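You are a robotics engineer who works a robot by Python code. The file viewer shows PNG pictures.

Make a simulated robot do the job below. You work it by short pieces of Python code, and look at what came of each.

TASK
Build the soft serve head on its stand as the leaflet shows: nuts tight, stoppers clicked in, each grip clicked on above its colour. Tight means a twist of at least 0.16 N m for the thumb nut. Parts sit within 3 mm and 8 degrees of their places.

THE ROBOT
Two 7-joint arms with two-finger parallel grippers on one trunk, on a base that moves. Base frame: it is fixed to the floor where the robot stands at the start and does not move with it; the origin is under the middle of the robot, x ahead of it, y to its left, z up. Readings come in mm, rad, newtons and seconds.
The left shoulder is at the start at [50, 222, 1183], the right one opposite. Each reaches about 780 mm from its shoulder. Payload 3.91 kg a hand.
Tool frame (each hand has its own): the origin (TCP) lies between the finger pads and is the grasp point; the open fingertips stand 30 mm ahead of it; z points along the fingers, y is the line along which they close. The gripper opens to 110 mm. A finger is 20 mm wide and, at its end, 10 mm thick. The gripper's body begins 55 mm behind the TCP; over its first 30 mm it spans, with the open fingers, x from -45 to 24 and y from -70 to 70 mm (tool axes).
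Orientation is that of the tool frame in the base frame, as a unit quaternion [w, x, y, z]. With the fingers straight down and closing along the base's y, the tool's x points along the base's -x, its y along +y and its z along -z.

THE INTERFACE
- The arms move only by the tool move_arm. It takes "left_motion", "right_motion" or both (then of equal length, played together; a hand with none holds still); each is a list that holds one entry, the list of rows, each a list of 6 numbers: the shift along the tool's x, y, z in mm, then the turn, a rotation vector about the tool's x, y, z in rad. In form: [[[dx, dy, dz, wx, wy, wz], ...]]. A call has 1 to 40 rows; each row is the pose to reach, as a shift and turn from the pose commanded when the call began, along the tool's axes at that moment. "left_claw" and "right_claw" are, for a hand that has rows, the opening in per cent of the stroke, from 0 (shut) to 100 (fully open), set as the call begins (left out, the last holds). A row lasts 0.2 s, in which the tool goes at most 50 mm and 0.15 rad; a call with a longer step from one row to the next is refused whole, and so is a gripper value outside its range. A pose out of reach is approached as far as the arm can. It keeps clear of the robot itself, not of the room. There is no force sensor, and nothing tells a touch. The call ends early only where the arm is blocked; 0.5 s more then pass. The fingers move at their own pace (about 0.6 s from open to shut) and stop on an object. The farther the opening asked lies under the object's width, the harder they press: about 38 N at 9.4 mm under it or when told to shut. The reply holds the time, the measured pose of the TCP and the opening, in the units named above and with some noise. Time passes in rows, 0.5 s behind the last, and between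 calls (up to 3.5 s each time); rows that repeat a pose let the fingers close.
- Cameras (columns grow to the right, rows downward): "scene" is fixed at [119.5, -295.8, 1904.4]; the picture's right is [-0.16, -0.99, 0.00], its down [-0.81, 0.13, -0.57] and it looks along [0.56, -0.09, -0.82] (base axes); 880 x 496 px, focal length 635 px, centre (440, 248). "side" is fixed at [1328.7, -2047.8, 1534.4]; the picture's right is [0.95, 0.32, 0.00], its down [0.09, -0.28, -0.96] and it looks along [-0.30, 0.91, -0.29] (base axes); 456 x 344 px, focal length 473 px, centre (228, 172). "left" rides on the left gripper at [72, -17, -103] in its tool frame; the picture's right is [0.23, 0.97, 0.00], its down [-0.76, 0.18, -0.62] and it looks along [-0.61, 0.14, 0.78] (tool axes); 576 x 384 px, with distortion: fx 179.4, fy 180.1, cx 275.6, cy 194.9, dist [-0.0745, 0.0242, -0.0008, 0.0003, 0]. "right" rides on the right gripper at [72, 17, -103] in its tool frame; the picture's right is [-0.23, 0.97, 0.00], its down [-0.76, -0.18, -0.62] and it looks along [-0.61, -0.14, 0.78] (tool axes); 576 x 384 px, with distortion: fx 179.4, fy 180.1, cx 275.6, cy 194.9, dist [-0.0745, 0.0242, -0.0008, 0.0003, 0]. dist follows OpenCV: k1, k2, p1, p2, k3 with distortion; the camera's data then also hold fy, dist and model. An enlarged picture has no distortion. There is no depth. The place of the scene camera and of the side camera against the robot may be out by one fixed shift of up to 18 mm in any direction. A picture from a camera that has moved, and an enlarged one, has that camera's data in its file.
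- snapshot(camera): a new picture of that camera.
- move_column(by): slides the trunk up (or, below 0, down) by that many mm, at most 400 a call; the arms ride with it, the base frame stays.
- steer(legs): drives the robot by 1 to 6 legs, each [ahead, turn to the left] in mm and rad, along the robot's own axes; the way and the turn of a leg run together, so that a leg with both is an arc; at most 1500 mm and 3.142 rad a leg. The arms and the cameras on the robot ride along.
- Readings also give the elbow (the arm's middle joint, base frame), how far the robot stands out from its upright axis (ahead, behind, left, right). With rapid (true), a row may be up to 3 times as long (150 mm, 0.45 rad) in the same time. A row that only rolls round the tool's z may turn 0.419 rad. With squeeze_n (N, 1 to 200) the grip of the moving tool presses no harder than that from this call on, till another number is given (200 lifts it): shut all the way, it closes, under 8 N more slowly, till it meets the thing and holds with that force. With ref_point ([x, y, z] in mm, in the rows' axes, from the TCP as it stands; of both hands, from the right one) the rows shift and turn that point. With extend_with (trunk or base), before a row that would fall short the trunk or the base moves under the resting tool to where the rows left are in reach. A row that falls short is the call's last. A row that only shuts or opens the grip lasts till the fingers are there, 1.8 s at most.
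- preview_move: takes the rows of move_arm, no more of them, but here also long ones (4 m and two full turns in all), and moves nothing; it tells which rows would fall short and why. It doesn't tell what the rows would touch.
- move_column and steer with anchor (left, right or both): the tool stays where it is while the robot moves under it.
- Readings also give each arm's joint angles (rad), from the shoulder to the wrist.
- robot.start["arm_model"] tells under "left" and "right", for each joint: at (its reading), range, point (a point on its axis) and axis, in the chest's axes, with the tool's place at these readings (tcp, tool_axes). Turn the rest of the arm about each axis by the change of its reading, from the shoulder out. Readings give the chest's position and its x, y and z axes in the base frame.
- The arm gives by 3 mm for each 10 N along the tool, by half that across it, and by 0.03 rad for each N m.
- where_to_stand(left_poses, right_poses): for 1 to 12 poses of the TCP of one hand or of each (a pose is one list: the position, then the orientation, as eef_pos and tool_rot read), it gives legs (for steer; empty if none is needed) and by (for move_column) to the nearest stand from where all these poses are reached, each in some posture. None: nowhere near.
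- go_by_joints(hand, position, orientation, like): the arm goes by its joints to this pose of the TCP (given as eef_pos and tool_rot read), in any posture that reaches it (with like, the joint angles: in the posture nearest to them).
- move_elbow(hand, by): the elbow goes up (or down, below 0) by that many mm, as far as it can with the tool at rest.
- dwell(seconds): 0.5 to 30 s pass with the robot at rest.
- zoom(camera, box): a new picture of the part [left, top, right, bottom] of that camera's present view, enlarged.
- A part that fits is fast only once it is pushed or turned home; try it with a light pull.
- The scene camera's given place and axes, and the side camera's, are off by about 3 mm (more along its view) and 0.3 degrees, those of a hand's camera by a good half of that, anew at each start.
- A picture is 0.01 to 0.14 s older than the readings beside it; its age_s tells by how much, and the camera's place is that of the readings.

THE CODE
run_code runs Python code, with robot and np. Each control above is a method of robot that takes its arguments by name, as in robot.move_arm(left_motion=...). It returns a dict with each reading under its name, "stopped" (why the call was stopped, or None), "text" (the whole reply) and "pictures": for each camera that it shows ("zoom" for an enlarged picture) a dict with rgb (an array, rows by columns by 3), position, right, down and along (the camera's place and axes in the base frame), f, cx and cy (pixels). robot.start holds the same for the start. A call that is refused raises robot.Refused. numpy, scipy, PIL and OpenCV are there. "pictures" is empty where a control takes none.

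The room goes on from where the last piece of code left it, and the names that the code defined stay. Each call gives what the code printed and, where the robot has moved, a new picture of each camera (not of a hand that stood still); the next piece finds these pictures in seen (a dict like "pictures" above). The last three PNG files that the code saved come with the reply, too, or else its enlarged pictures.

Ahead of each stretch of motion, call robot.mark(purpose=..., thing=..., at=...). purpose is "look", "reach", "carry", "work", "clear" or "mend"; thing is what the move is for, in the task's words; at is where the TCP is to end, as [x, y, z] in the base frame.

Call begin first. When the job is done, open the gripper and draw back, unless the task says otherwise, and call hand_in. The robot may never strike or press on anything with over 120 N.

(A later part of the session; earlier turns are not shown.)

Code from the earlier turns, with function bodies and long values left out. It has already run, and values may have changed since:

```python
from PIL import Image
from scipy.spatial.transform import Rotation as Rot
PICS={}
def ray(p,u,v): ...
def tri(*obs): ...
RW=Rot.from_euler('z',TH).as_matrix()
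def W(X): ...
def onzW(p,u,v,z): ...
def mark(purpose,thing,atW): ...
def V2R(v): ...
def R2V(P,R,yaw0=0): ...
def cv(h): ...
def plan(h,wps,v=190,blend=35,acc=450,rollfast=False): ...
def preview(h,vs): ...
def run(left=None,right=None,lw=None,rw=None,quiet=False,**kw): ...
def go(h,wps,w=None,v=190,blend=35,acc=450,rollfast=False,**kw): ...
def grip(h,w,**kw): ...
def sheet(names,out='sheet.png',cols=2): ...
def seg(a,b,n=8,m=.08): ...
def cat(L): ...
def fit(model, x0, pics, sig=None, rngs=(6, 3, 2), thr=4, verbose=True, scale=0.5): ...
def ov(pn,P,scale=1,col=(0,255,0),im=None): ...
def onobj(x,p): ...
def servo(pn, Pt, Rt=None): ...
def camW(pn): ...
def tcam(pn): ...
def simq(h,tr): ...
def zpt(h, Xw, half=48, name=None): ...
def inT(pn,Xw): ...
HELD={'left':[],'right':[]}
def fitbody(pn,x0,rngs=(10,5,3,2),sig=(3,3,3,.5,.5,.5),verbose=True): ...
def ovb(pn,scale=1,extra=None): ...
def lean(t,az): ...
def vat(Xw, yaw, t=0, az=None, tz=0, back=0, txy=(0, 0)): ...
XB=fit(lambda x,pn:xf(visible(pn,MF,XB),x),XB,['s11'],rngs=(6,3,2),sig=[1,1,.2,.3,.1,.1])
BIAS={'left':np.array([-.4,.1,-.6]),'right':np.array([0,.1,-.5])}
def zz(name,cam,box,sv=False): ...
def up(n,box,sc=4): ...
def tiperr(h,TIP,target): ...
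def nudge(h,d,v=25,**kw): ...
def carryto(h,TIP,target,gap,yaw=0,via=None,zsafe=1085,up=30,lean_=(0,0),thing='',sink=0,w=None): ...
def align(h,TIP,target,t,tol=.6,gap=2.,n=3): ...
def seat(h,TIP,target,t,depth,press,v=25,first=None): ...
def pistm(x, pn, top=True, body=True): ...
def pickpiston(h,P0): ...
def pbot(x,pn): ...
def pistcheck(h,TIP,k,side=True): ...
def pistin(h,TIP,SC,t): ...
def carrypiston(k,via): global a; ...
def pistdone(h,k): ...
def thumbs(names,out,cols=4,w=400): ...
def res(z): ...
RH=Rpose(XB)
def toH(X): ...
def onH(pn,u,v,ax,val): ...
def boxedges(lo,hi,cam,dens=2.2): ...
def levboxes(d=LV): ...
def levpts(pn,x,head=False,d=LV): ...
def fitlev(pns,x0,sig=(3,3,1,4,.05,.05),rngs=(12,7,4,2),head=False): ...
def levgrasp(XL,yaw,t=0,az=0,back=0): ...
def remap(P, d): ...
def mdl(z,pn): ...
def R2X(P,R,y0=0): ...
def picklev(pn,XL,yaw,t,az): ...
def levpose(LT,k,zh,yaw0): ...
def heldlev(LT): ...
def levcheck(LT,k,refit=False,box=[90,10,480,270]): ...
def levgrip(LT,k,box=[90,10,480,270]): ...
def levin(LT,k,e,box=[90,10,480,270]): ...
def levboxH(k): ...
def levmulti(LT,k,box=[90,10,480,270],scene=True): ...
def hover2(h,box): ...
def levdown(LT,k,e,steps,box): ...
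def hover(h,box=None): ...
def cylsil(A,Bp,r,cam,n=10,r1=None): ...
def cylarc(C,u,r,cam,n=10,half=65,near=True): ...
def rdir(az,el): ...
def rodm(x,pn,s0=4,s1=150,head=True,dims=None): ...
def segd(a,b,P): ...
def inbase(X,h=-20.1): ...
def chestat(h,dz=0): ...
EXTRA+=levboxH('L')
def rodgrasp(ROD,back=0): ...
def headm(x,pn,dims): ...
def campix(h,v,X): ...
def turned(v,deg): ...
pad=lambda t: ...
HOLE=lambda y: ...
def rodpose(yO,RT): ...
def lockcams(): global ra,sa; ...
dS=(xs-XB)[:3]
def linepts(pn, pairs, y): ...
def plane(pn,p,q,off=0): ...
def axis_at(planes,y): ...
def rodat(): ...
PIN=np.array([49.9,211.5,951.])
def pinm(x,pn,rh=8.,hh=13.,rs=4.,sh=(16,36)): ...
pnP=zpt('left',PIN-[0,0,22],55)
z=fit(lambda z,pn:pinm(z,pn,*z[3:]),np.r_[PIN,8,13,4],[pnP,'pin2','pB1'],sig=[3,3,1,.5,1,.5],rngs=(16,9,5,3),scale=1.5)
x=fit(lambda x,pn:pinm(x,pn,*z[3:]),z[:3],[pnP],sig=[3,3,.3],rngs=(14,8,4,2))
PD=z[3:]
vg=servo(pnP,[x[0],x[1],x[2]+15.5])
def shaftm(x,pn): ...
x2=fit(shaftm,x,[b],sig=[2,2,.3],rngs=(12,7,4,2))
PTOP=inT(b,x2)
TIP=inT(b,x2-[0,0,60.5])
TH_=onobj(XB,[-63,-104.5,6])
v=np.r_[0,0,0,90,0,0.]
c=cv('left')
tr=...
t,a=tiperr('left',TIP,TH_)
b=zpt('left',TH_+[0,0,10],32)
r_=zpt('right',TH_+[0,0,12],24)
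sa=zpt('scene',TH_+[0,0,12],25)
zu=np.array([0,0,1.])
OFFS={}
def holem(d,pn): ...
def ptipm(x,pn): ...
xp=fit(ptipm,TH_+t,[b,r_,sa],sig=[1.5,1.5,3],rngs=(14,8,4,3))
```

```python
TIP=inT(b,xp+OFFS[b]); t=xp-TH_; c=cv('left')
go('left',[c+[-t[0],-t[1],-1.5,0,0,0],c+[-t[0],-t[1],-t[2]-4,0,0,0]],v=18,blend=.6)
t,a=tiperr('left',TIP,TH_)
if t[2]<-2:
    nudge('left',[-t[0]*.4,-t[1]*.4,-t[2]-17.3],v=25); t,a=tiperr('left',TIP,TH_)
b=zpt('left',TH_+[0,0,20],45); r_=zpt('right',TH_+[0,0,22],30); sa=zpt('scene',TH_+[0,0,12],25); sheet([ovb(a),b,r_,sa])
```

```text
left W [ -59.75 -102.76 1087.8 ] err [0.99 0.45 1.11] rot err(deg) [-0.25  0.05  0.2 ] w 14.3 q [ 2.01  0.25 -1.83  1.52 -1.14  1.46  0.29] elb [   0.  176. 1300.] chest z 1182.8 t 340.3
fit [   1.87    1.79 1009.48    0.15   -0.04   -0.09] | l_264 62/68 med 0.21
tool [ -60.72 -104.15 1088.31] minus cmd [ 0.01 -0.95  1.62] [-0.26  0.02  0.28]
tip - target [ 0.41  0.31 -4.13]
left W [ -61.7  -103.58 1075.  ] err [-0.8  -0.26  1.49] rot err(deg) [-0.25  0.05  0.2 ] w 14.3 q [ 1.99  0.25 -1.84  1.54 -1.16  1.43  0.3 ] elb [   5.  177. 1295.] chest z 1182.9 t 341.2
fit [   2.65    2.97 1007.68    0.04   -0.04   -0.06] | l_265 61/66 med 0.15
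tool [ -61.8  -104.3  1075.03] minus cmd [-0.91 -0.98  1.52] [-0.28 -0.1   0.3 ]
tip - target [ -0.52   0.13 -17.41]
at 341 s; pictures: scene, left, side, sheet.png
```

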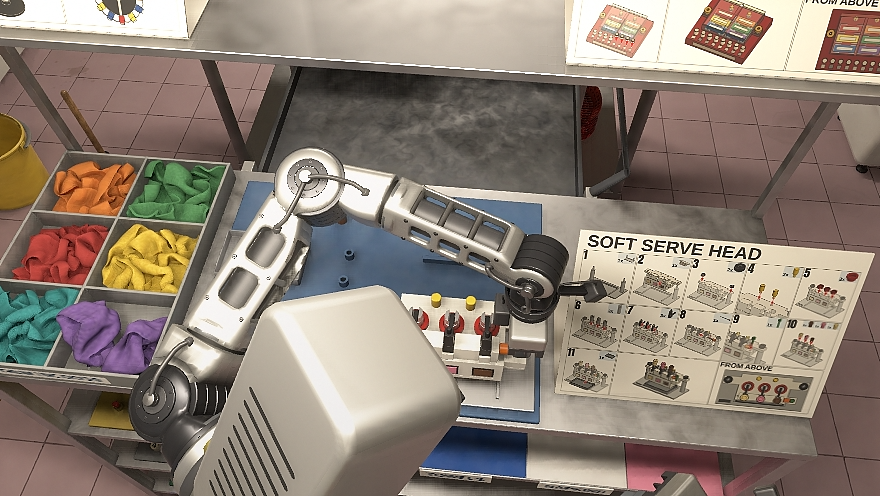

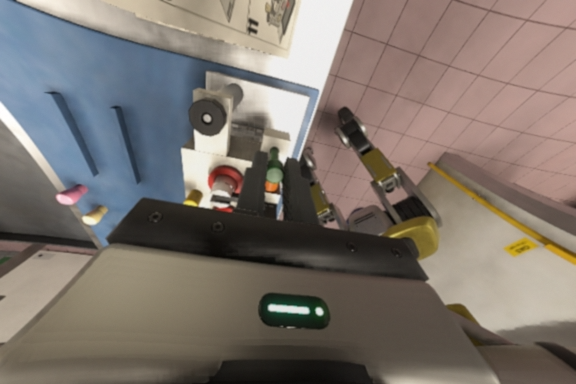

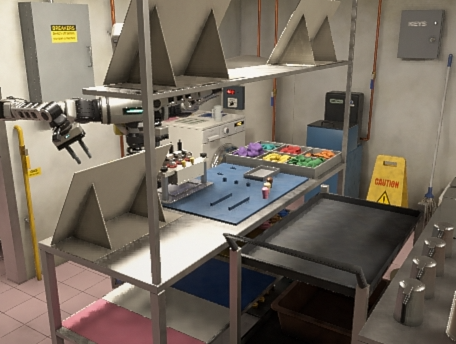

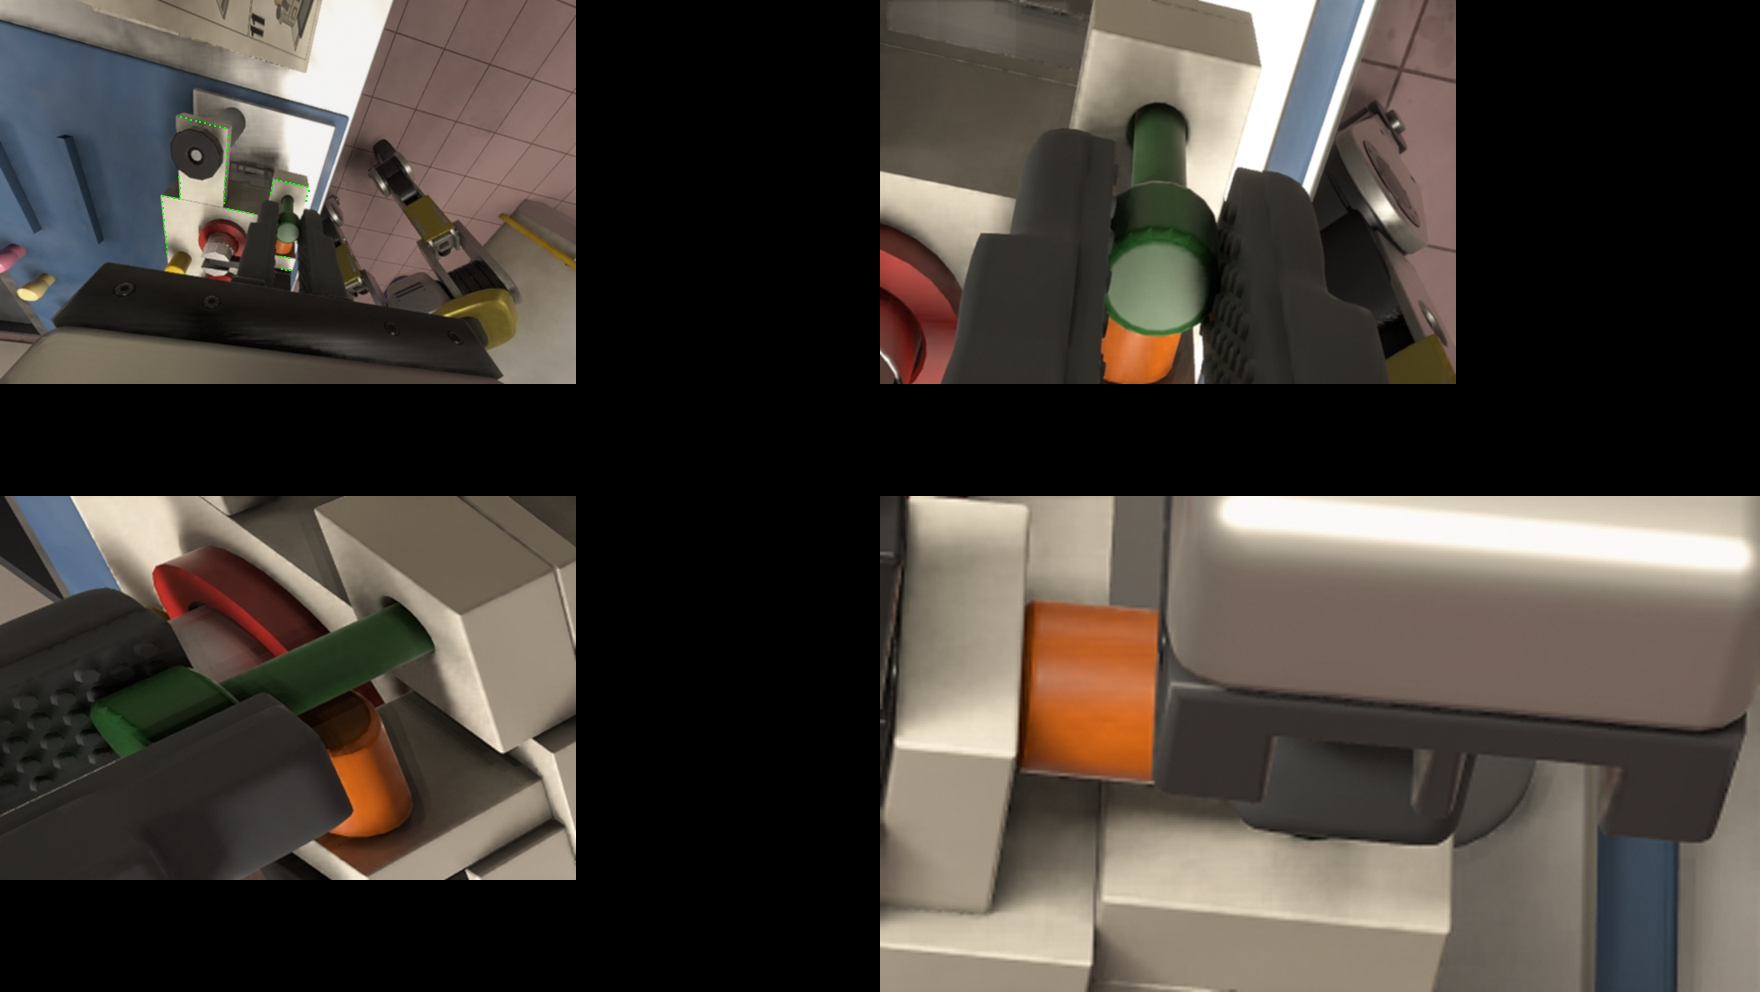

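```python
d=OFFS['r_262']
for u,v_ in((465,612-496),(557,567-496)):
    c_,d_=ray(r_,u,v_); c_=toH(W(c_)-d); d_=d_@RW@RH; print(c_+d_*(-76-c_[0])/d_[0])
nudge('left',[.2,0,-3.5],v=15); t,a=tiperr('left',TIP,TH_)
```

```text
[ -76.   -118.31    5.04]
[ -76.   -118.59  -11.73]
left W [ -61.63 -103.46 1074.9 ] err [-0.93 -0.14  4.89] rot err(deg) [-0.41  0.03 -0.03] w 14.3 q [ 1.98  0.26 -1.84  1.54 -1.16  1.43  0.3 ] elb [   6.  178. 1297.] chest z 1182.9 t 341.8
fit [   2.52    3.04 1007.69    0.09   -0.03   -0.08] | l_269 60/66 med 0.15
tool [ -61.65 -104.2  1074.98] minus cmd [-0.95 -0.87  4.97] [-0.39  0.03  0.22]
tip - target [ -0.52   0.08 -17.46]
at 342 s; pictures: scene, side, 790_zoom.png
```

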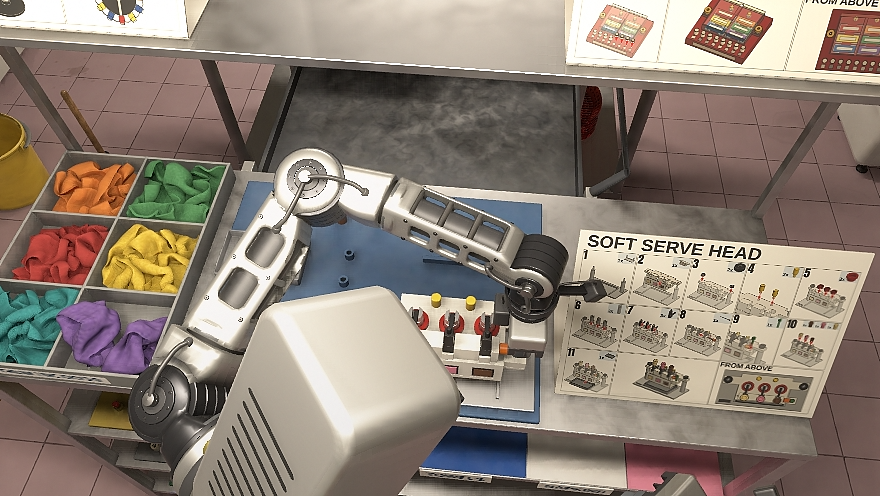

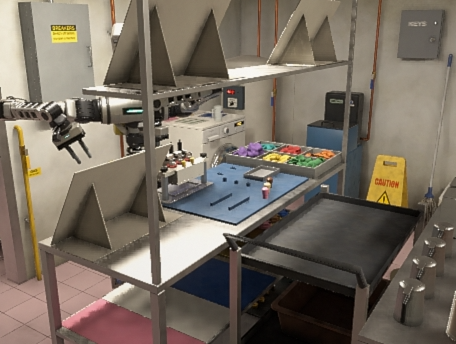

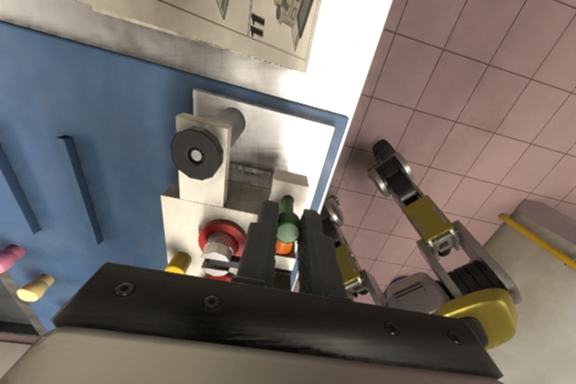

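```python
g_=zpt('side',[280,175,912],15); g2=zpt('side',[301,119,912],8)
Image.fromarray(up(g_,[0,0,456,344],2)).save('a.png'); Image.fromarray(up('gr1',[0,0,576,384],2)).save('b.png'); sheet(['gr3',g2],'c.png')
```

```text
at 342 s; pictures: a.png, b.png, c.png
```

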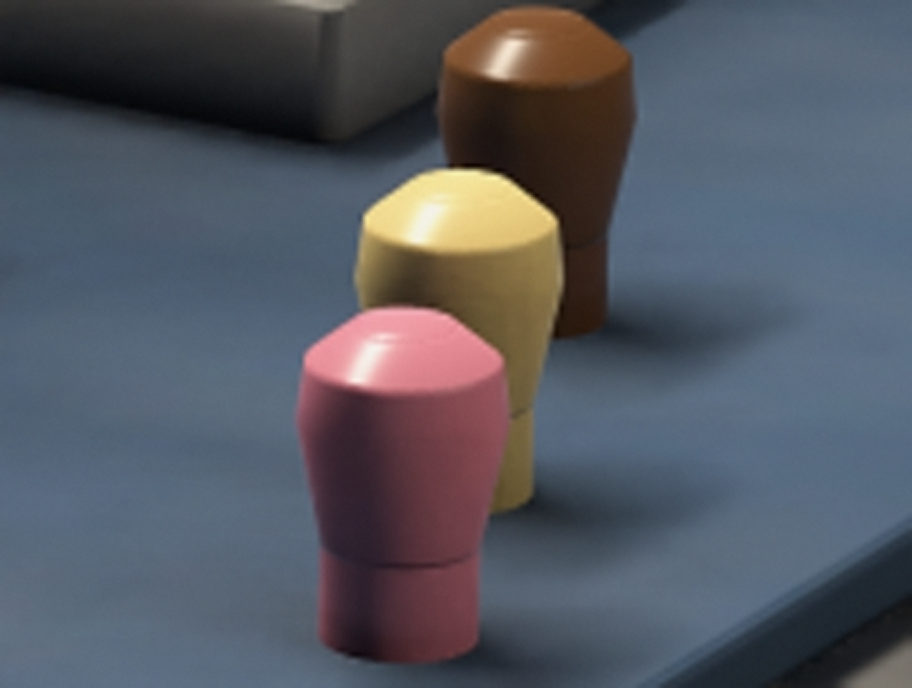

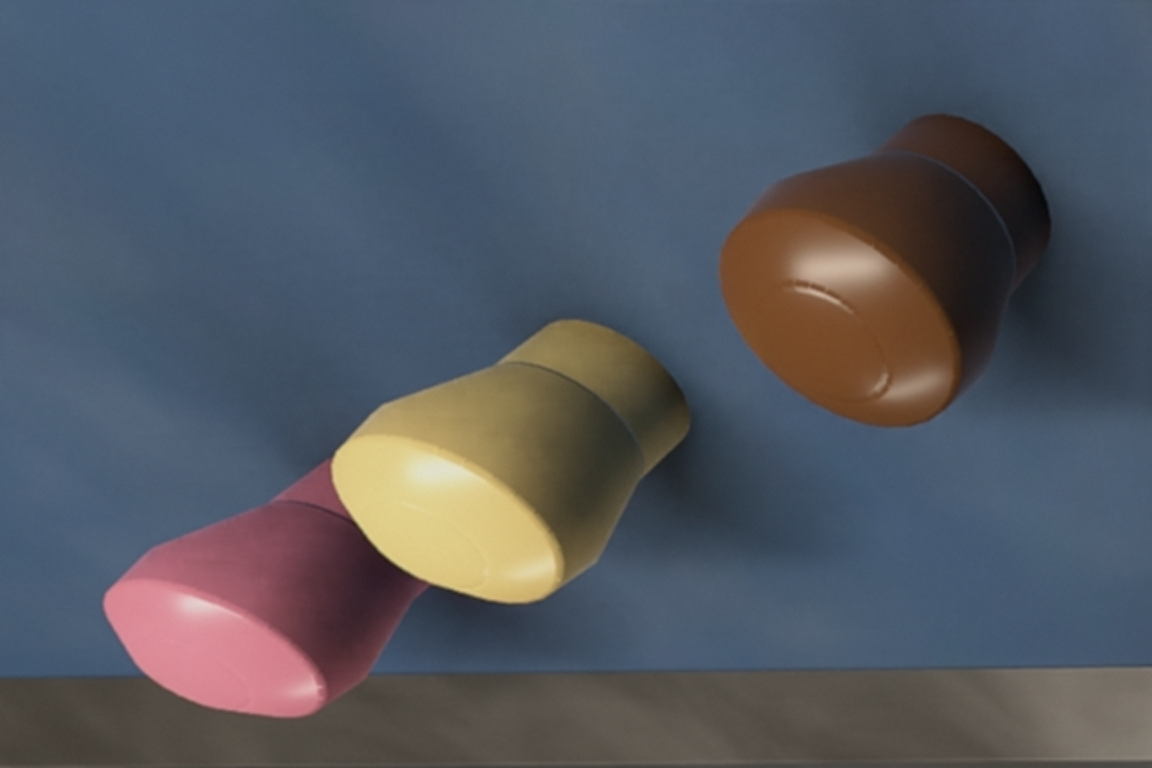

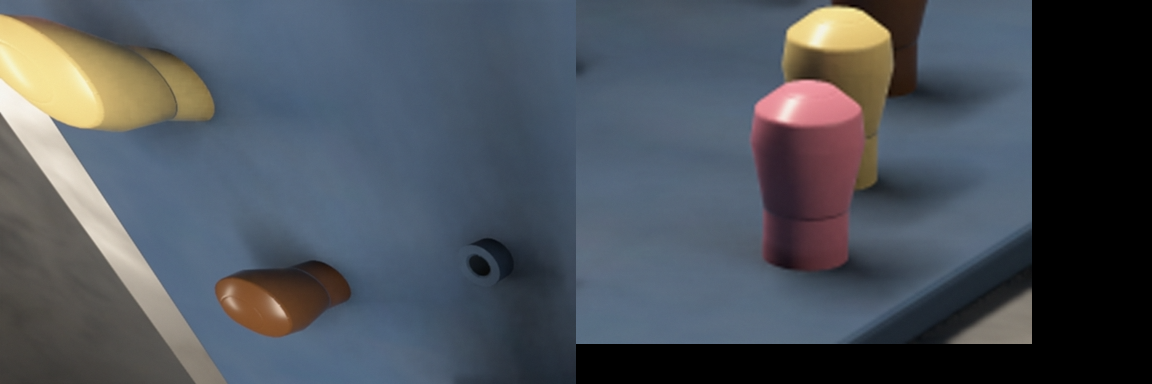

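```python
def conesil(A,Bp,r0,r1,cam,n=6):
    A=np.array(A,float);Bp=np.array(Bp,float);L=np.linalg.norm(Bp-A);u=(Bp-A)/L; d=cam-A; h=d@u; d=d-u*h; D=np.linalg.norm(d); d/=D; nn=np.cross(u,d)
    cs=np.clip((r0+(r1-r0)/L*h)/D,-.99,.99); sn=np.sqrt(1-cs*cs)
    return cat([seg(A+(d*cs+s*nn*sn)*r0,Bp+(d*cs+s*nn*sn)*r1,n,.15) for s in(1,-1)])
def gripm(x,pn,G,parts='abcde'):
    # x: base centre, tilt of the axis toward +x,+y in degrees
    r0,h0,r1,h1,r2,h2=G; C=np.array(x[:3]); u=np.array([np.radians(x[3]),np.radians(x[4]),1.]) if len(x)>3 else zu; u=u/np.linalg.norm(u); cam=camW(pn); L=[]
    if 'a' in parts: L.append(cylarc(C,u,r0,cam,14,60))
    if 'b' in parts: L.append(cylsil(C+u*1,C+u*6,r0,cam,3))
    if 'c' in parts: L.append(cylarc(C+u*h0,u,r0,cam,10,45))
    if 'd' in parts: L.append(conesil(C+u*h0,C+u*h1,r0,r1,cam,7))
    if 'e' in parts: L.append(cylarc(C+u*h2,u,r2,cam,12,60))
    if 'f' in parts: L.append(cylarc(C+u*h2,u,r2,cam,12,60,near=False))
    return cat(L)
GP={'brown':W(tri(('gr1',836/2,341/2),(g_,537/2,20/2))[0]),'cream':W(tri(('gr1',432/2,545/2),(g_,462/2,184/2))[0]),'pink':W(tri(('gr1',197/2,672/2),(g_,405/2,324/2))[0])}; print(GP)
PICS['gA']=PICS['gr1'];PICS['gB']=PICS['gr2']
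mm={'gr1':(0,'abcde'),'gr2':(1,'abcde'),'gA':(2,'abcde'),'gB':(3,'abcde'),g_:(4,'abcde')}
z0=np.r_[11,13.3,14.3,33,13.6,41,GP['brown'][:2],GP['brown'][:2],GP['cream'][:2],GP['cream'][:2],GP['pink'][:2]]
md=lambda z,pn:gripm([*z[6+2*mm[pn][0]:][:2],890.7],pn,z[:6],mm[pn][1])
z=fit(md,z0,list(mm),sig=[1]*6+[3]*10,rngs=(12,8,5,3,2)); GG=z[:6]
sheet([ov('gr1',np.r_[md(z,'gr1')[0],md(z,'gA')[0]]),ov('gr2',np.r_[md(z,'gr2')[0],md(z,'gB')[0]]),ov(g_,md(z,g_)[0])])
```

```text
{'brown': array([253.55, 244.76, 933.24]), 'cream': array([279.85, 174.93, 933.39]), 'pink': array([301.19, 120.75, 933.11])}
fit [ 10.43  12.95  14.49  32.96  13.23  37.89 254.24 243.04 254.13 244.43 279.89 174.12 279.73 175.6  302.25 119.05] | gr1 39/56 med 0.38; gr2 39/56 med 0.24; gA 52/56 med 0.23; gB 49/56 med 0.20; s_270 44/56 med 0.24
at 342 s; pictures: sheet.png
```

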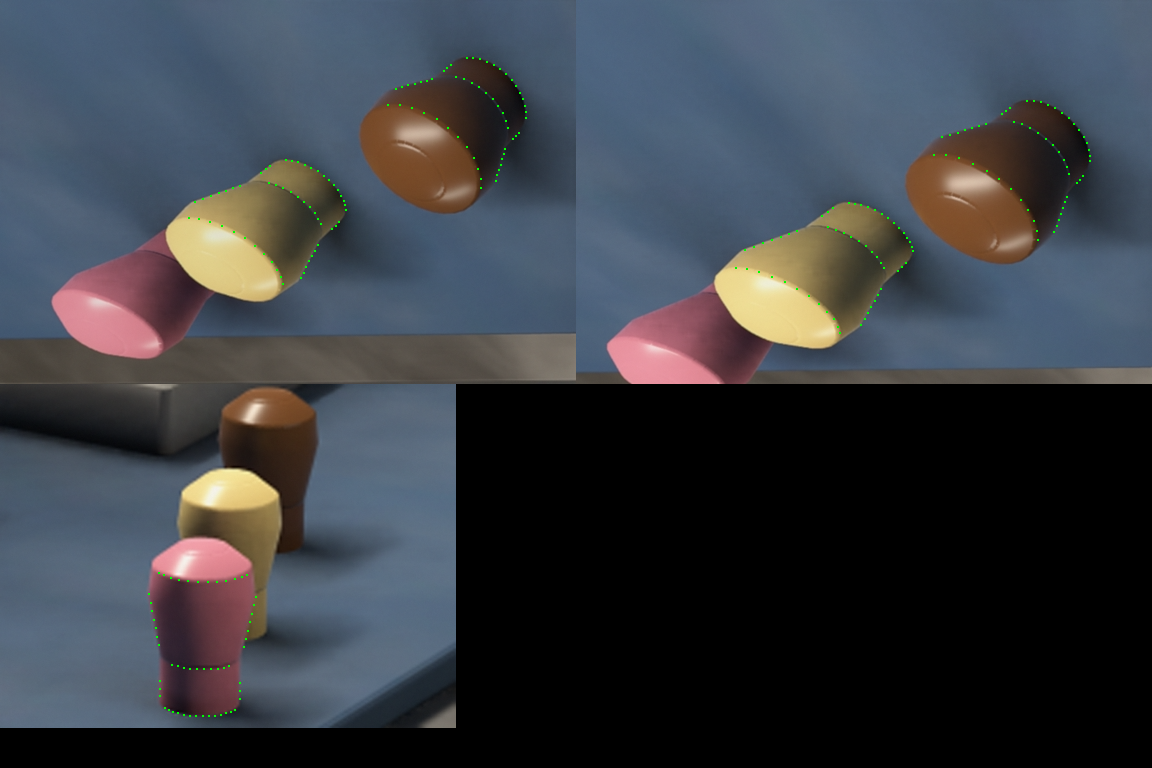

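```python
GG=np.array([10.43,12.95,13.95,30.3,13.23,37.9]); GP={'brown':np.array([254.2,243.8,890.7]),'cream':np.array([279.8,174.9,890.7]),'pink':np.array([301.8,120.,890.7])}
def gripgrasp(C,yaw,t,back=0): return vat(np.array(C[:3])+[0,0,31.5],yaw,t,yaw,tz=19,back=back)
c=cv('left'); vg=gripgrasp(GP['brown'],0,0); vh=gripgrasp(GP['brown'],0,0,28); vh[:3]-=BIAS['left']
tr=plan('left',[c+[0,0,66,0,0,0],np.r_[40,20,1135,60,0,0],np.r_[vh[0]-15,vh[1]-12,1025,3,0,0],vh],blend=[14,60,35,0],v=[130,240,240,130])
preview('left',tr+[vg]); print(simq('left',tr)[-1],[np.round(t[:3]) for t in tr if 70<t[0]<170])
mark('clear','pin',c[:3]+[0,0,60]); run(left=[c+[0,0,3.2,0,0,0]]*2,lw=40,quiet=True); HELD['left']=[]; EXTRA.append(([-71,-112.5,6],[-55,-96.5,51]))
tr=plan('left',[c+[0,0,66,0,0,0],np.r_[40,20,1135,60,0,0],np.r_[vh[0]-15,vh[1]-12,1025,3,0,0],vh],blend=[14,60,35,0],v=[130,240,240,130])
mark('reach','brown grip',vg[:3]); run(left=tr)
pnG=zpt('left',GP['brown']+[0,0,20],45); x=fit(lambda x,pn:gripm(np.r_[x,890.7],pn,GG,'acdef'),GP['brown'][:2],[pnG],sig=[3,3],rngs=(16,9,5,3))
sa=zpt('scene',HOLE(-55)+[0,0,20],50); r_=zpt('right',HOLE(-30)+[0,0,35],42)
sheet([ov(pnG,gripm(np.r_[x,890.7],pnG,GG,'acdef')[0]),r_,sa])
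```

```text
preview left every row is in reach
[ 1.73  1.15 -1.89  1.24 -1.45  1.42 -2.4 ] [array([  73.,   55., 1117.]), array([ 101.,   85., 1101.]), array([ 131.,  116., 1085.]), array([ 160.,  148., 1069.])]
left W [256.02 244.27 967.1 ] err [ 1.42 -0.03 -1.4 ] rot err(deg) [-0.03  0.23  0.13] w 40.3 q [ 1.71  1.15 -1.87  1.23 -1.46  1.43 -2.41] elb [  32.  421. 1194.] chest z 1182.8 t 346.4
fit [253.75 242.74] | l_272 42/62 med 0.41
at 346 s; pictures: scene, left, side, sheet.png
```

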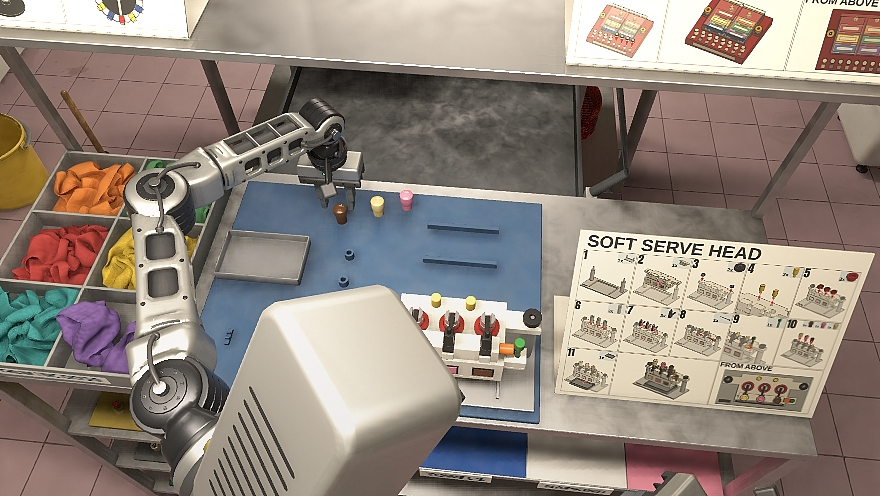

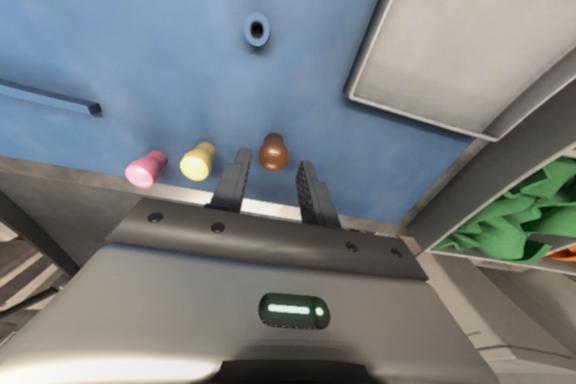

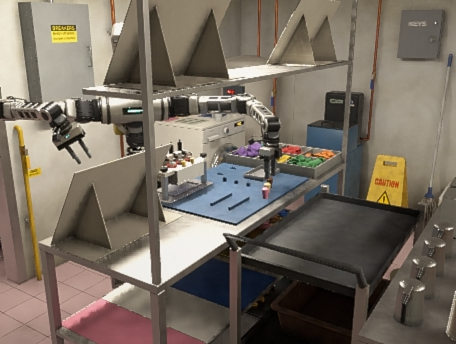

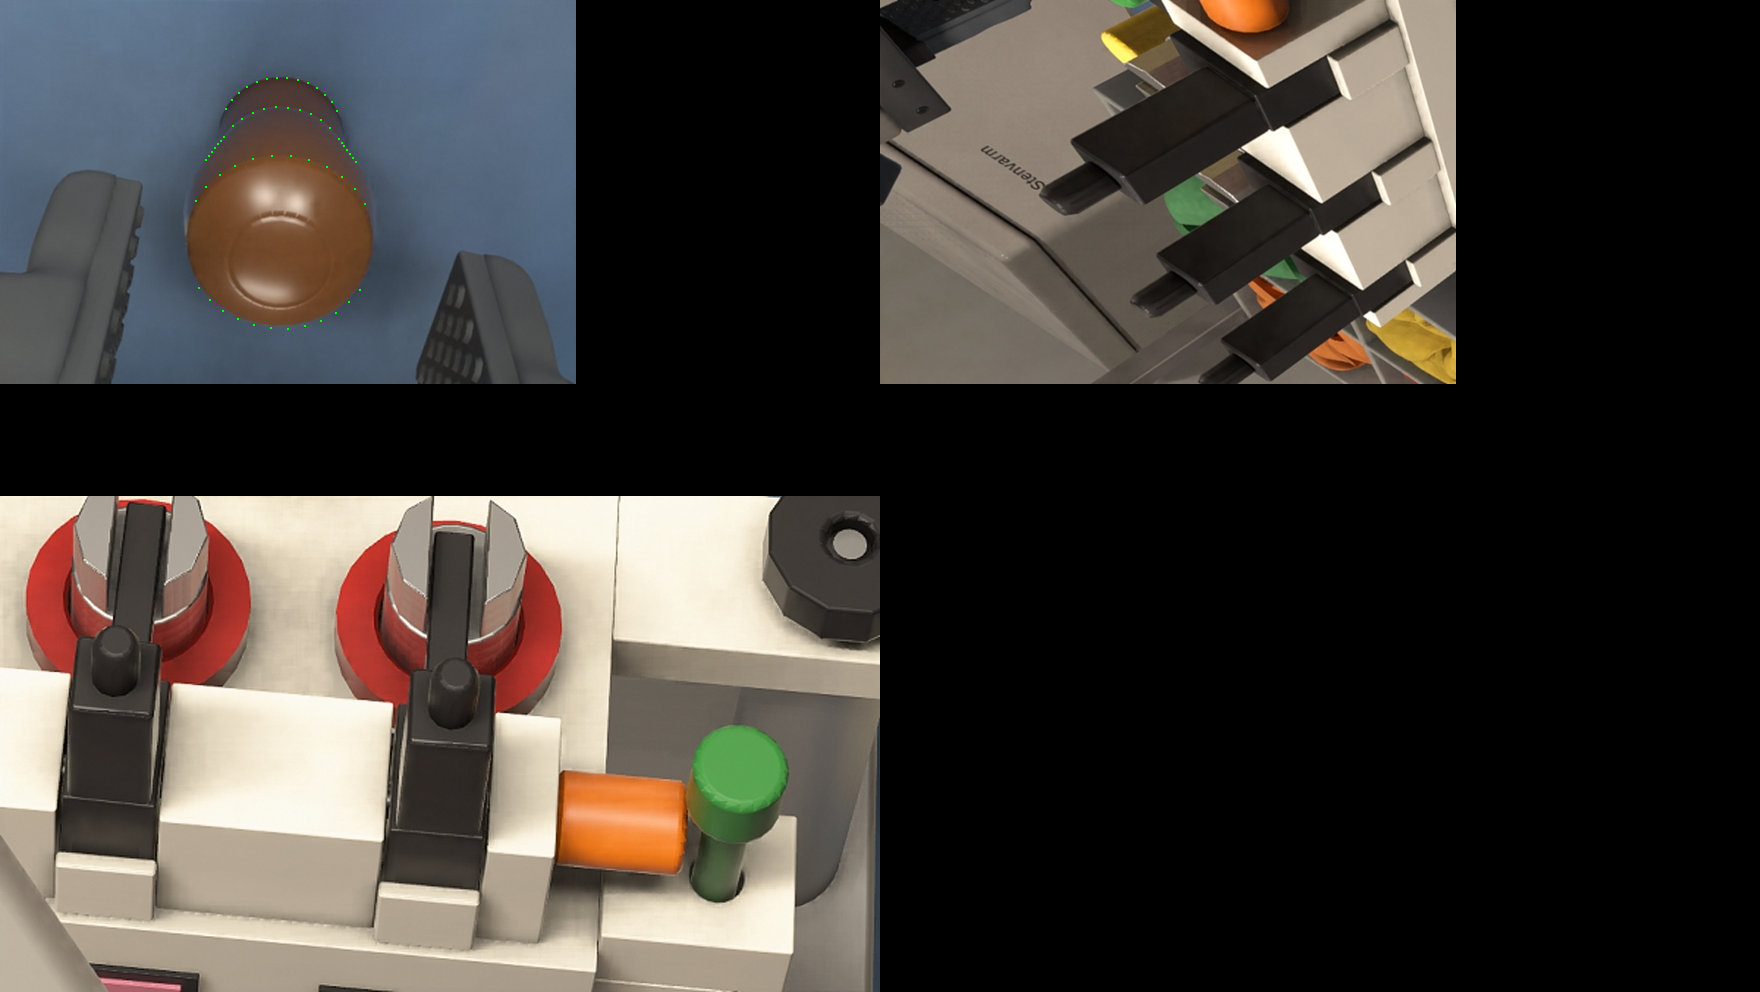

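```python
xs=fitbody(sa,XB,rngs=(8,5,3,2),sig=(2,2,2,.05,.05,.05)); dS=(xs-XB)[:3]
PEG={}
for k,(u,v_) in {'R':(456,180),'M':(116,147)}.items():
    PEG[k]=onzW(sa,u,v_,XB[2]+83.2+dS[2])-dS; print(k,toH(PEG[k]))
zz('tray4','left',[330,0,576,164])
def pickgrip(pn,x,yaw,t):
    C=np.r_[x[:2],890.7]; v=gripgrasp(C,yaw,t); vg=servo(pn,v[:3]); print(vg-cv('left'))
    go('left',[vg],v=70); grip('left',0,squeeze_n=200)
    b=zpt('left',C+[0,0,20],48)
    x2=fit(lambda x,pn:gripm(np.r_[x[:2],890.7,x[2:]],pn,GG,'acef'),np.r_[C[:2],0,0],[b],sig=[2,2,1,1],rngs=(14,8,5,3)); x2=np.r_[x2[:2],890.7,x2[2:]]
    P,R=tcam(b); u=np.r_[np.radians(x2[3:]),1]; GT=(inT(b,x2[:3]),R.T@u/np.linalg.norm(u)); print('in tool',GT)
    sheet([ov(b,gripm(x2,b,GG,'acef')[0])],cols=1); return GT
GT=pickgrip(pnG,x,0,0)
```

```text
fit [   1.11    1.8  1009.02    0.22    0.02   -0.07] | s_273 109/237 med 0.16
R [-68.57 -55.16  83.29]
M [-68.22  -0.21  83.32]
[ -0.7   -1.28 -26.18   0.     0.     0.  ]
left W [254.9  241.49 940.9 ] err [ 0.99 -1.53 -1.42] rot err(deg) [-0.01  0.11  0.13] w 40.3 q [ 1.66  1.13 -1.91  1.22 -1.45  1.35 -2.4 ] elb [  32.  417. 1194.] chest z 1185.0 t 347.4
left W [254.15 240.78 941.7 ] err [ 0.25 -2.24 -0.62] rot err(deg) [-0.01  0.11  0.13] w 25.8 q [ 1.67  1.13 -1.9   1.22 -1.45  1.35 -2.4 ] elb [  32.  417. 1194.] chest z 1184.9 t 348.0
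fit [254.33 241.41   0.14   0.65] | l_275 42/48 med 0.24
in tool (array([-0.93, -0.38, 51.19]), array([ 0.  ,  0.01, -1.  ]))
at 348 s; pictures: scene, left, side, sheet.png
```

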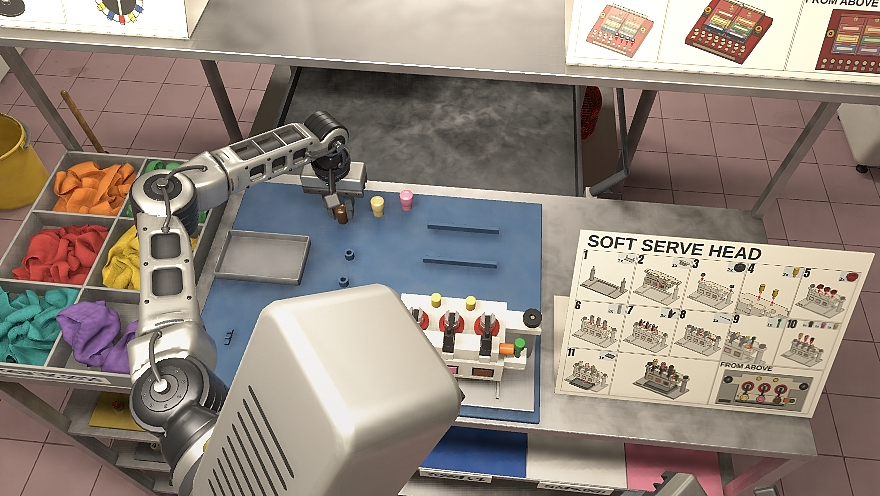

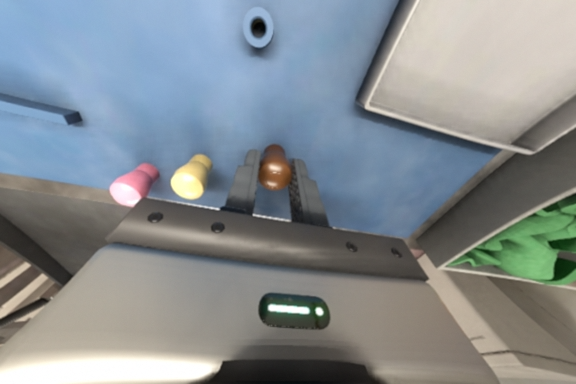

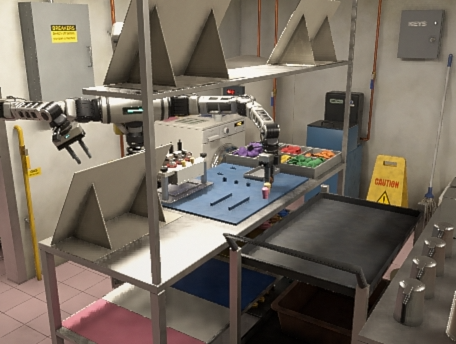

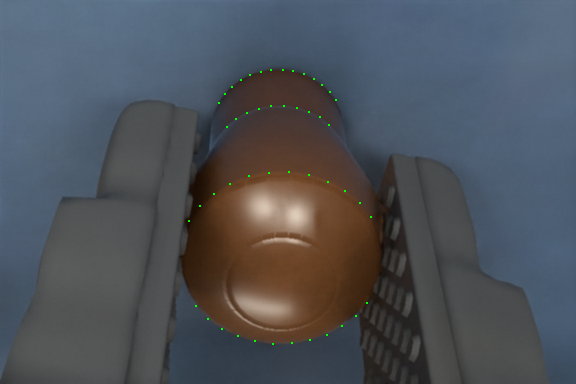

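```python
def grippose(GT,X,yaw,t):
    v=np.r_[0,0,0,yaw,lean(t,yaw)]; R0=V2R(v); u=R0@GT[1]; ax=np.cross(u,zu); R=Rot.from_rotvec(ax).as_matrix()@R0
    return R2V(X-R@GT[0],R,yaw)
def carrygrip(k,GT,yaw,t,name):
    v=grippose(GT,PEG[k]+[0,0,3.5],yaw,t); v[:3]-=BIAS['left']; c=cv('left'); mark('carry',name,v[:3]-[0,0,15.5])
    m=(c+v)/2; tr=plan('left',[c+[-3,0,55,0,0,0],np.r_[100,v[1]*.55+c[1]*.45,1098,m[3:]],np.r_[v[0]+50,v[1]+12,1168,v[3:]],np.r_[v[:2],1167,v[3:]],v],blend=[22,60,25,10,0],v=[120,230,230,160,60])
    preview('left',tr); run(left=tr); HELD['left']=[([-15,-15,8],[14,15,40]),([-12,-11,38],[11,11,52])]
def gripcheck(k,GT):
    global a
    t,a=tiperr('left',GT[0],PEG[k]); P,R=tcam(a); C=P+R@GT[0]; u=R@GT[1]; x0=np.r_[C,np.degrees(u[:2])]
    b=zpt('left',C+[0,0,15],45); r_=zpt('right',C+[0,0,2],24)
    # register the right picture on this lever's peg and upright
    def pegm(d,pn):
        cam=camW(pn); T=PEG[k]+d; Ct=T-zu*11.7; V=[Ct+RH@np.array(p) for p in([6.7,-6.8,0],[-6.7,-6.8,0],[-6.7,6.8,0])]
        return cat([cylsil(T-zu*10,T-zu*2.5,4,cam,6),seg(V[0],V[0]-zu*14,8),seg(V[2],V[2]-zu*14,8),seg(V[0],V[1],6,.1),seg(V[1],V[2],6,.1),cylarc(T-zu*.2,zu,2.9,cam,5,50,near=False)])
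    d=fit(pegm,np.zeros(3),[r_],sig=[1.5,1.5,1.5],rngs=(24,14,8,4))
    md=lambda x,pn:gripm(x+(np.r_[d,0,0] if pn==r_ else 0),pn,GG,'abc' if pn==r_ else 'acef')
    x=fit(md,x0,[b,r_],sig=[1,1,.7,1.5,1.5],rngs=(10,6,3)); e=np.r_[x[:3]-PEG[k],x[3:]]; print('grip - peg',e)
    sheet([ovb(a),ov(b,md(x,b)[0]),ov(r_,np.r_[pegm(d,r_)[0],md(x,r_)[0]])]); u=np.r_[np.radians(x[3:]),1]
    return e,(inT(b,x[:3]),R.T@u/np.linalg.norm(u))
carrygrip('R',GT,0,0,'brown grip'); e,GT2=gripcheck('R',GT)
```

```text
preview left every row is in reach
left W [ -67.8   -53.99 1146.6 ] err [ 0.13 -0.65  0.17] rot err(deg) [-0.12 -0.08  0.02] w 25.7 q [ 2.05  0.39 -1.67  1.66 -1.12  1.64 -1.22] elb [  17.  220. 1312.] chest z 1183.3 t 352.1
fit [   0.2     2.47 1009.78    0.17   -0.05    0.01] | l_276 146/154 med 0.14
tool [ -68.43  -53.41 1146.  ] minus cmd [-0.5  -0.07 -0.43] [-0.14 -0.1   0.1 ]
tip - target [-0.01  0.3   2.37]
fit [ 4.82  4.63 -0.77] | r_278 34/45 med 0.16
fit [ -67.83  -53.38 1095.82   -0.21    0.13] | l_277 31/48 med 0.29; r_278 13/30 med 1.14
grip - peg [-0.4   0.22  3.38 -0.21  0.13]
at 352 s; pictures: scene, left, side, sheet.png
```

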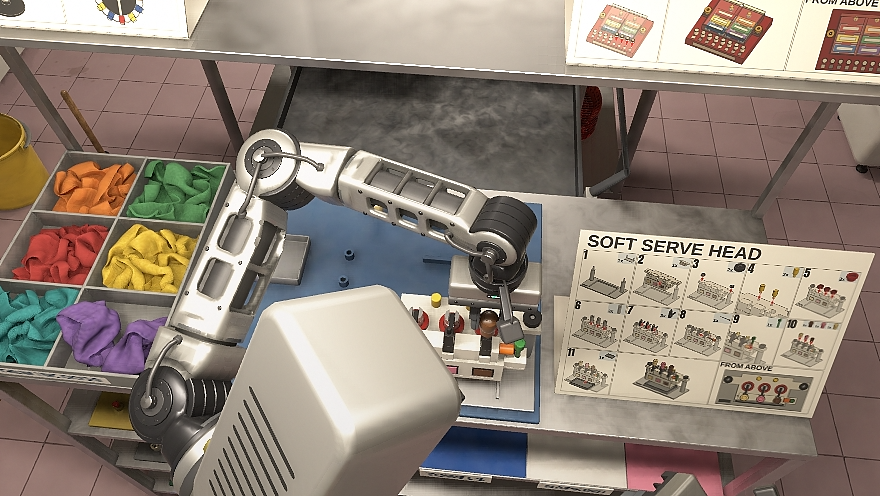

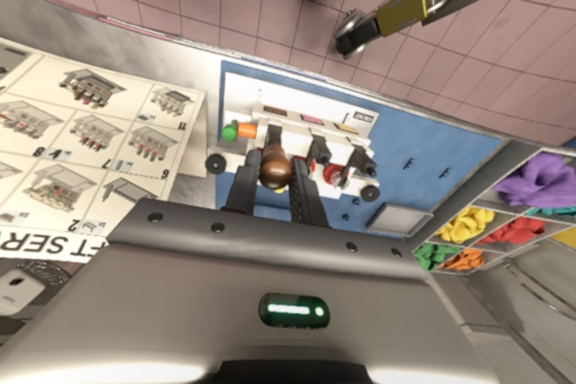

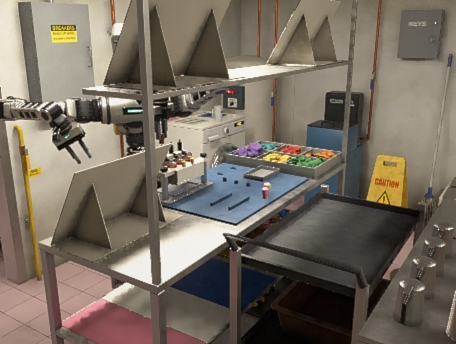

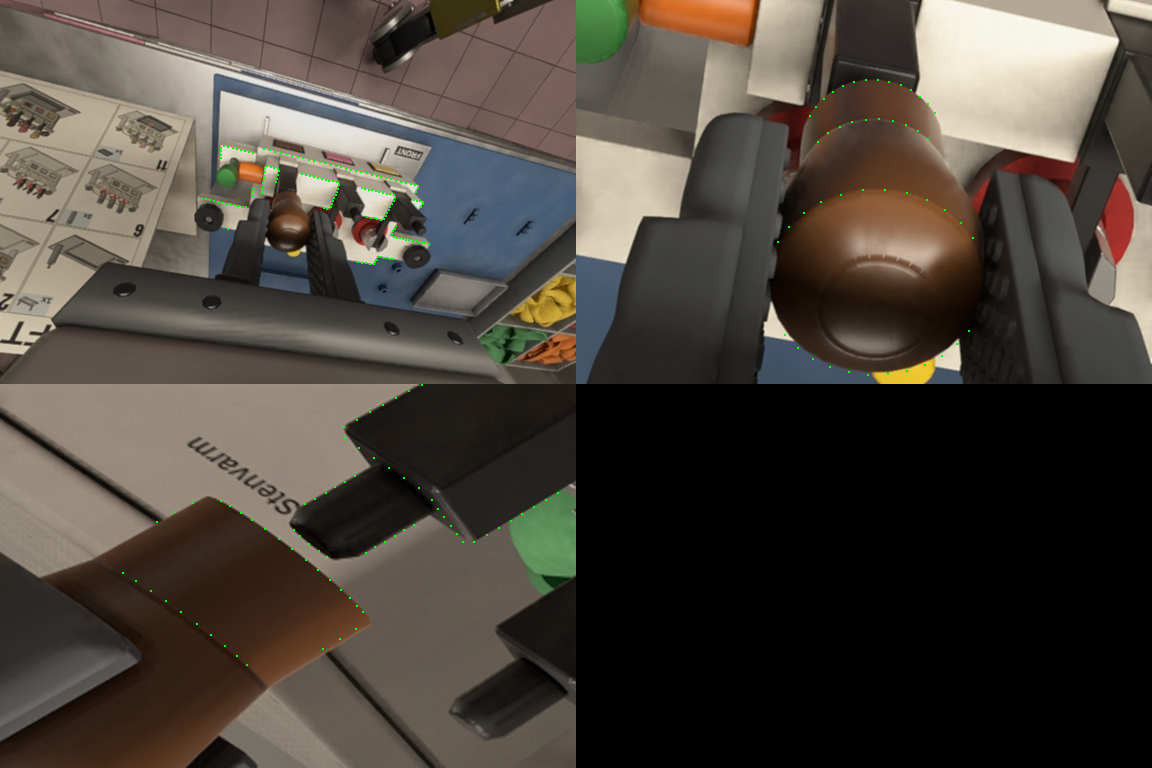

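```python
def gripon(k,GT,e,name,press=6.5):
    c=cv('left'); go('left',[c+[-e[0]*.8,-e[1]*.8,-1.3,0,0,0],c+[-e[0]*.8,-e[1]*.8,-e[2]-5.5,0,0,0]],v=20,blend=.6,quiet=True)
    t,a=tiperr('left',GT[0],PEG[k])
    if t[2]>-3.5: print('held up'); return t
    mark('work',name,cv('left')[:3]+[0,0,-11.7-t[2]])
    nudge('left',[-t[0]*.3,-t[1]*.3,-t[2]-11.7-press],v=18); t,a=tiperr('left',GT[0],PEG[k]); return t
def griplook(k): return [zpt('right',PEG[k]+[0,0,-8],24),zpt('left',PEG[k]+[0,0,5],45)]
GT=GT2; t=gripon('R',GT,e,'brown grip'); sheet(griplook('R'))
```

```text
fit [   1.2     1.37 1011.23    0.22   -0.02   -0.06] | l_279 140/148 med 0.13
tool [ -67.09  -53.92 1137.06] minus cmd [ 0.51 -0.4  -0.49] [0.03 0.03 0.11]
tip - target [ 0.83 -0.14 -5.56]
left W [ -68.59  -53.37 1131.1 ] err [-0.73  0.1   6.19] rot err(deg) [-0.22 -0.2   0.13] w 25.7 q [ 2.05  0.4  -1.7   1.69 -1.13  1.59 -1.21] elb [  16.  221. 1312.] chest z 1182.8 t 353.9
fit [   1.7     2.54 1010.34    0.17   -0.01   -0.01] | l_280 136/146 med 0.14
tool [ -68.6   -53.66 1130.41] minus cmd [-0.74 -0.18  5.5 ] [-0.16 -0.37  0.1 ]
tip - target [ -0.33  -0.04 -12.21]
at 354 s; pictures: scene, left, side, sheet.png
```

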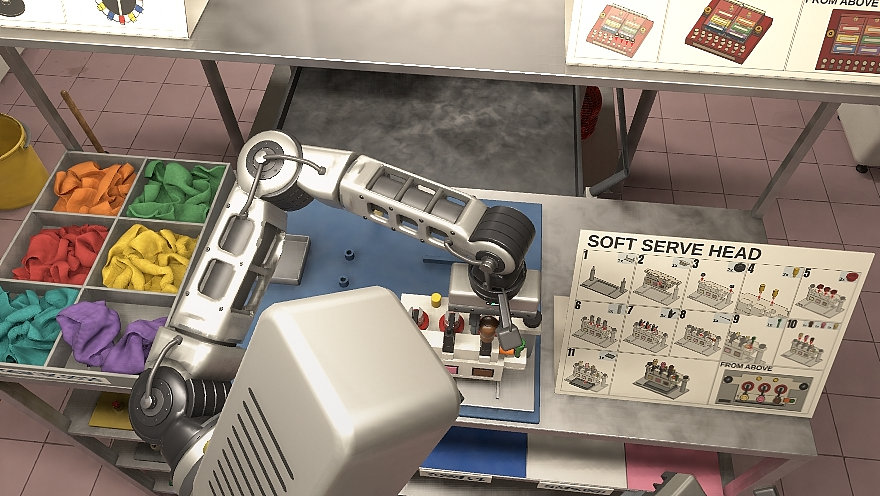

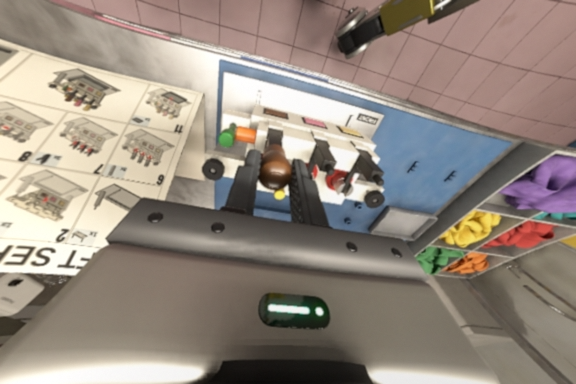

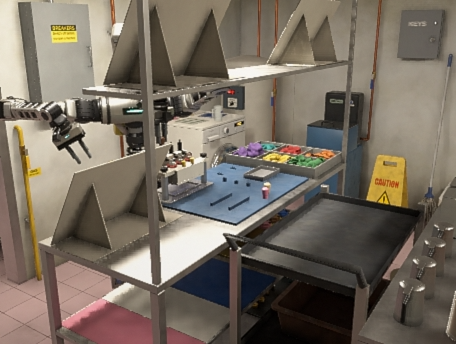

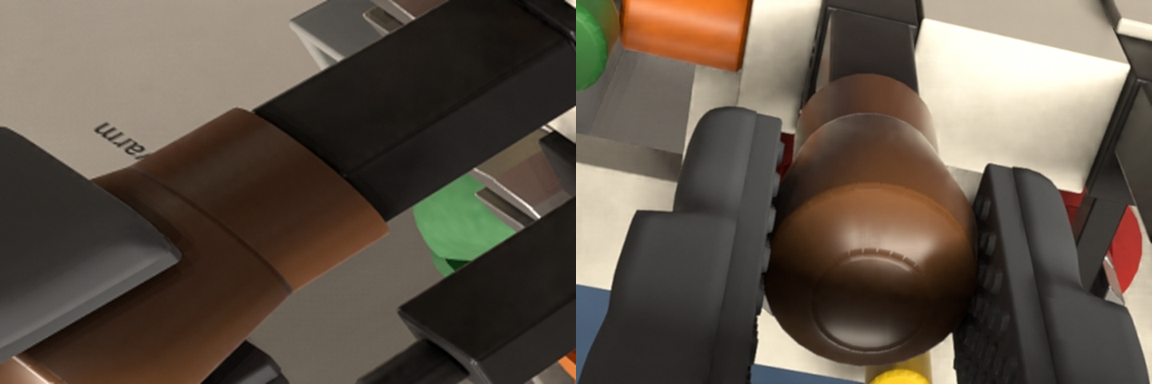

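```python
def pulltest(k,GT,t,up_=3.8):
    P,R=tcam(PICS[[n for n in PICS if n.startswith('l_') and 'xb' in PICS[n]][-1]]); dz=P[2]-cv('left')[2]+ZB
    nudge('left',[0,0,dz+up_],v=16); t2,a=tiperr('left',GT[0],PEG[k]); print('rose by',t2[2]-t[2],'of',up_); sheet(griplook(k)); return t2
ZB=.45
t2=pulltest('R',GT,t)
```

```text
left W [ -67.5   -52.77 1133.8 ] err [ 0.35  0.7  -0.86] rot err(deg) [0.1  0.07 0.02] w 25.7 q [ 2.05  0.4  -1.7   1.68 -1.12  1.6  -1.21] elb [  16.  221. 1312.] chest z 1182.3 t 354.9
fit [   0.75    2.23 1009.24    0.2    -0.04    0.08] | l_283 137/145 med 0.13
tool [ -67.89  -53.97 1132.26] minus cmd [-0.04 -0.5  -2.4 ] [ 0.05 -0.08  0.09]
tip - target [  0.12  -0.17 -10.37]
rose by 1.8420344714138537 of 3.8
at 355 s; pictures: scene, side, sheet.png
```

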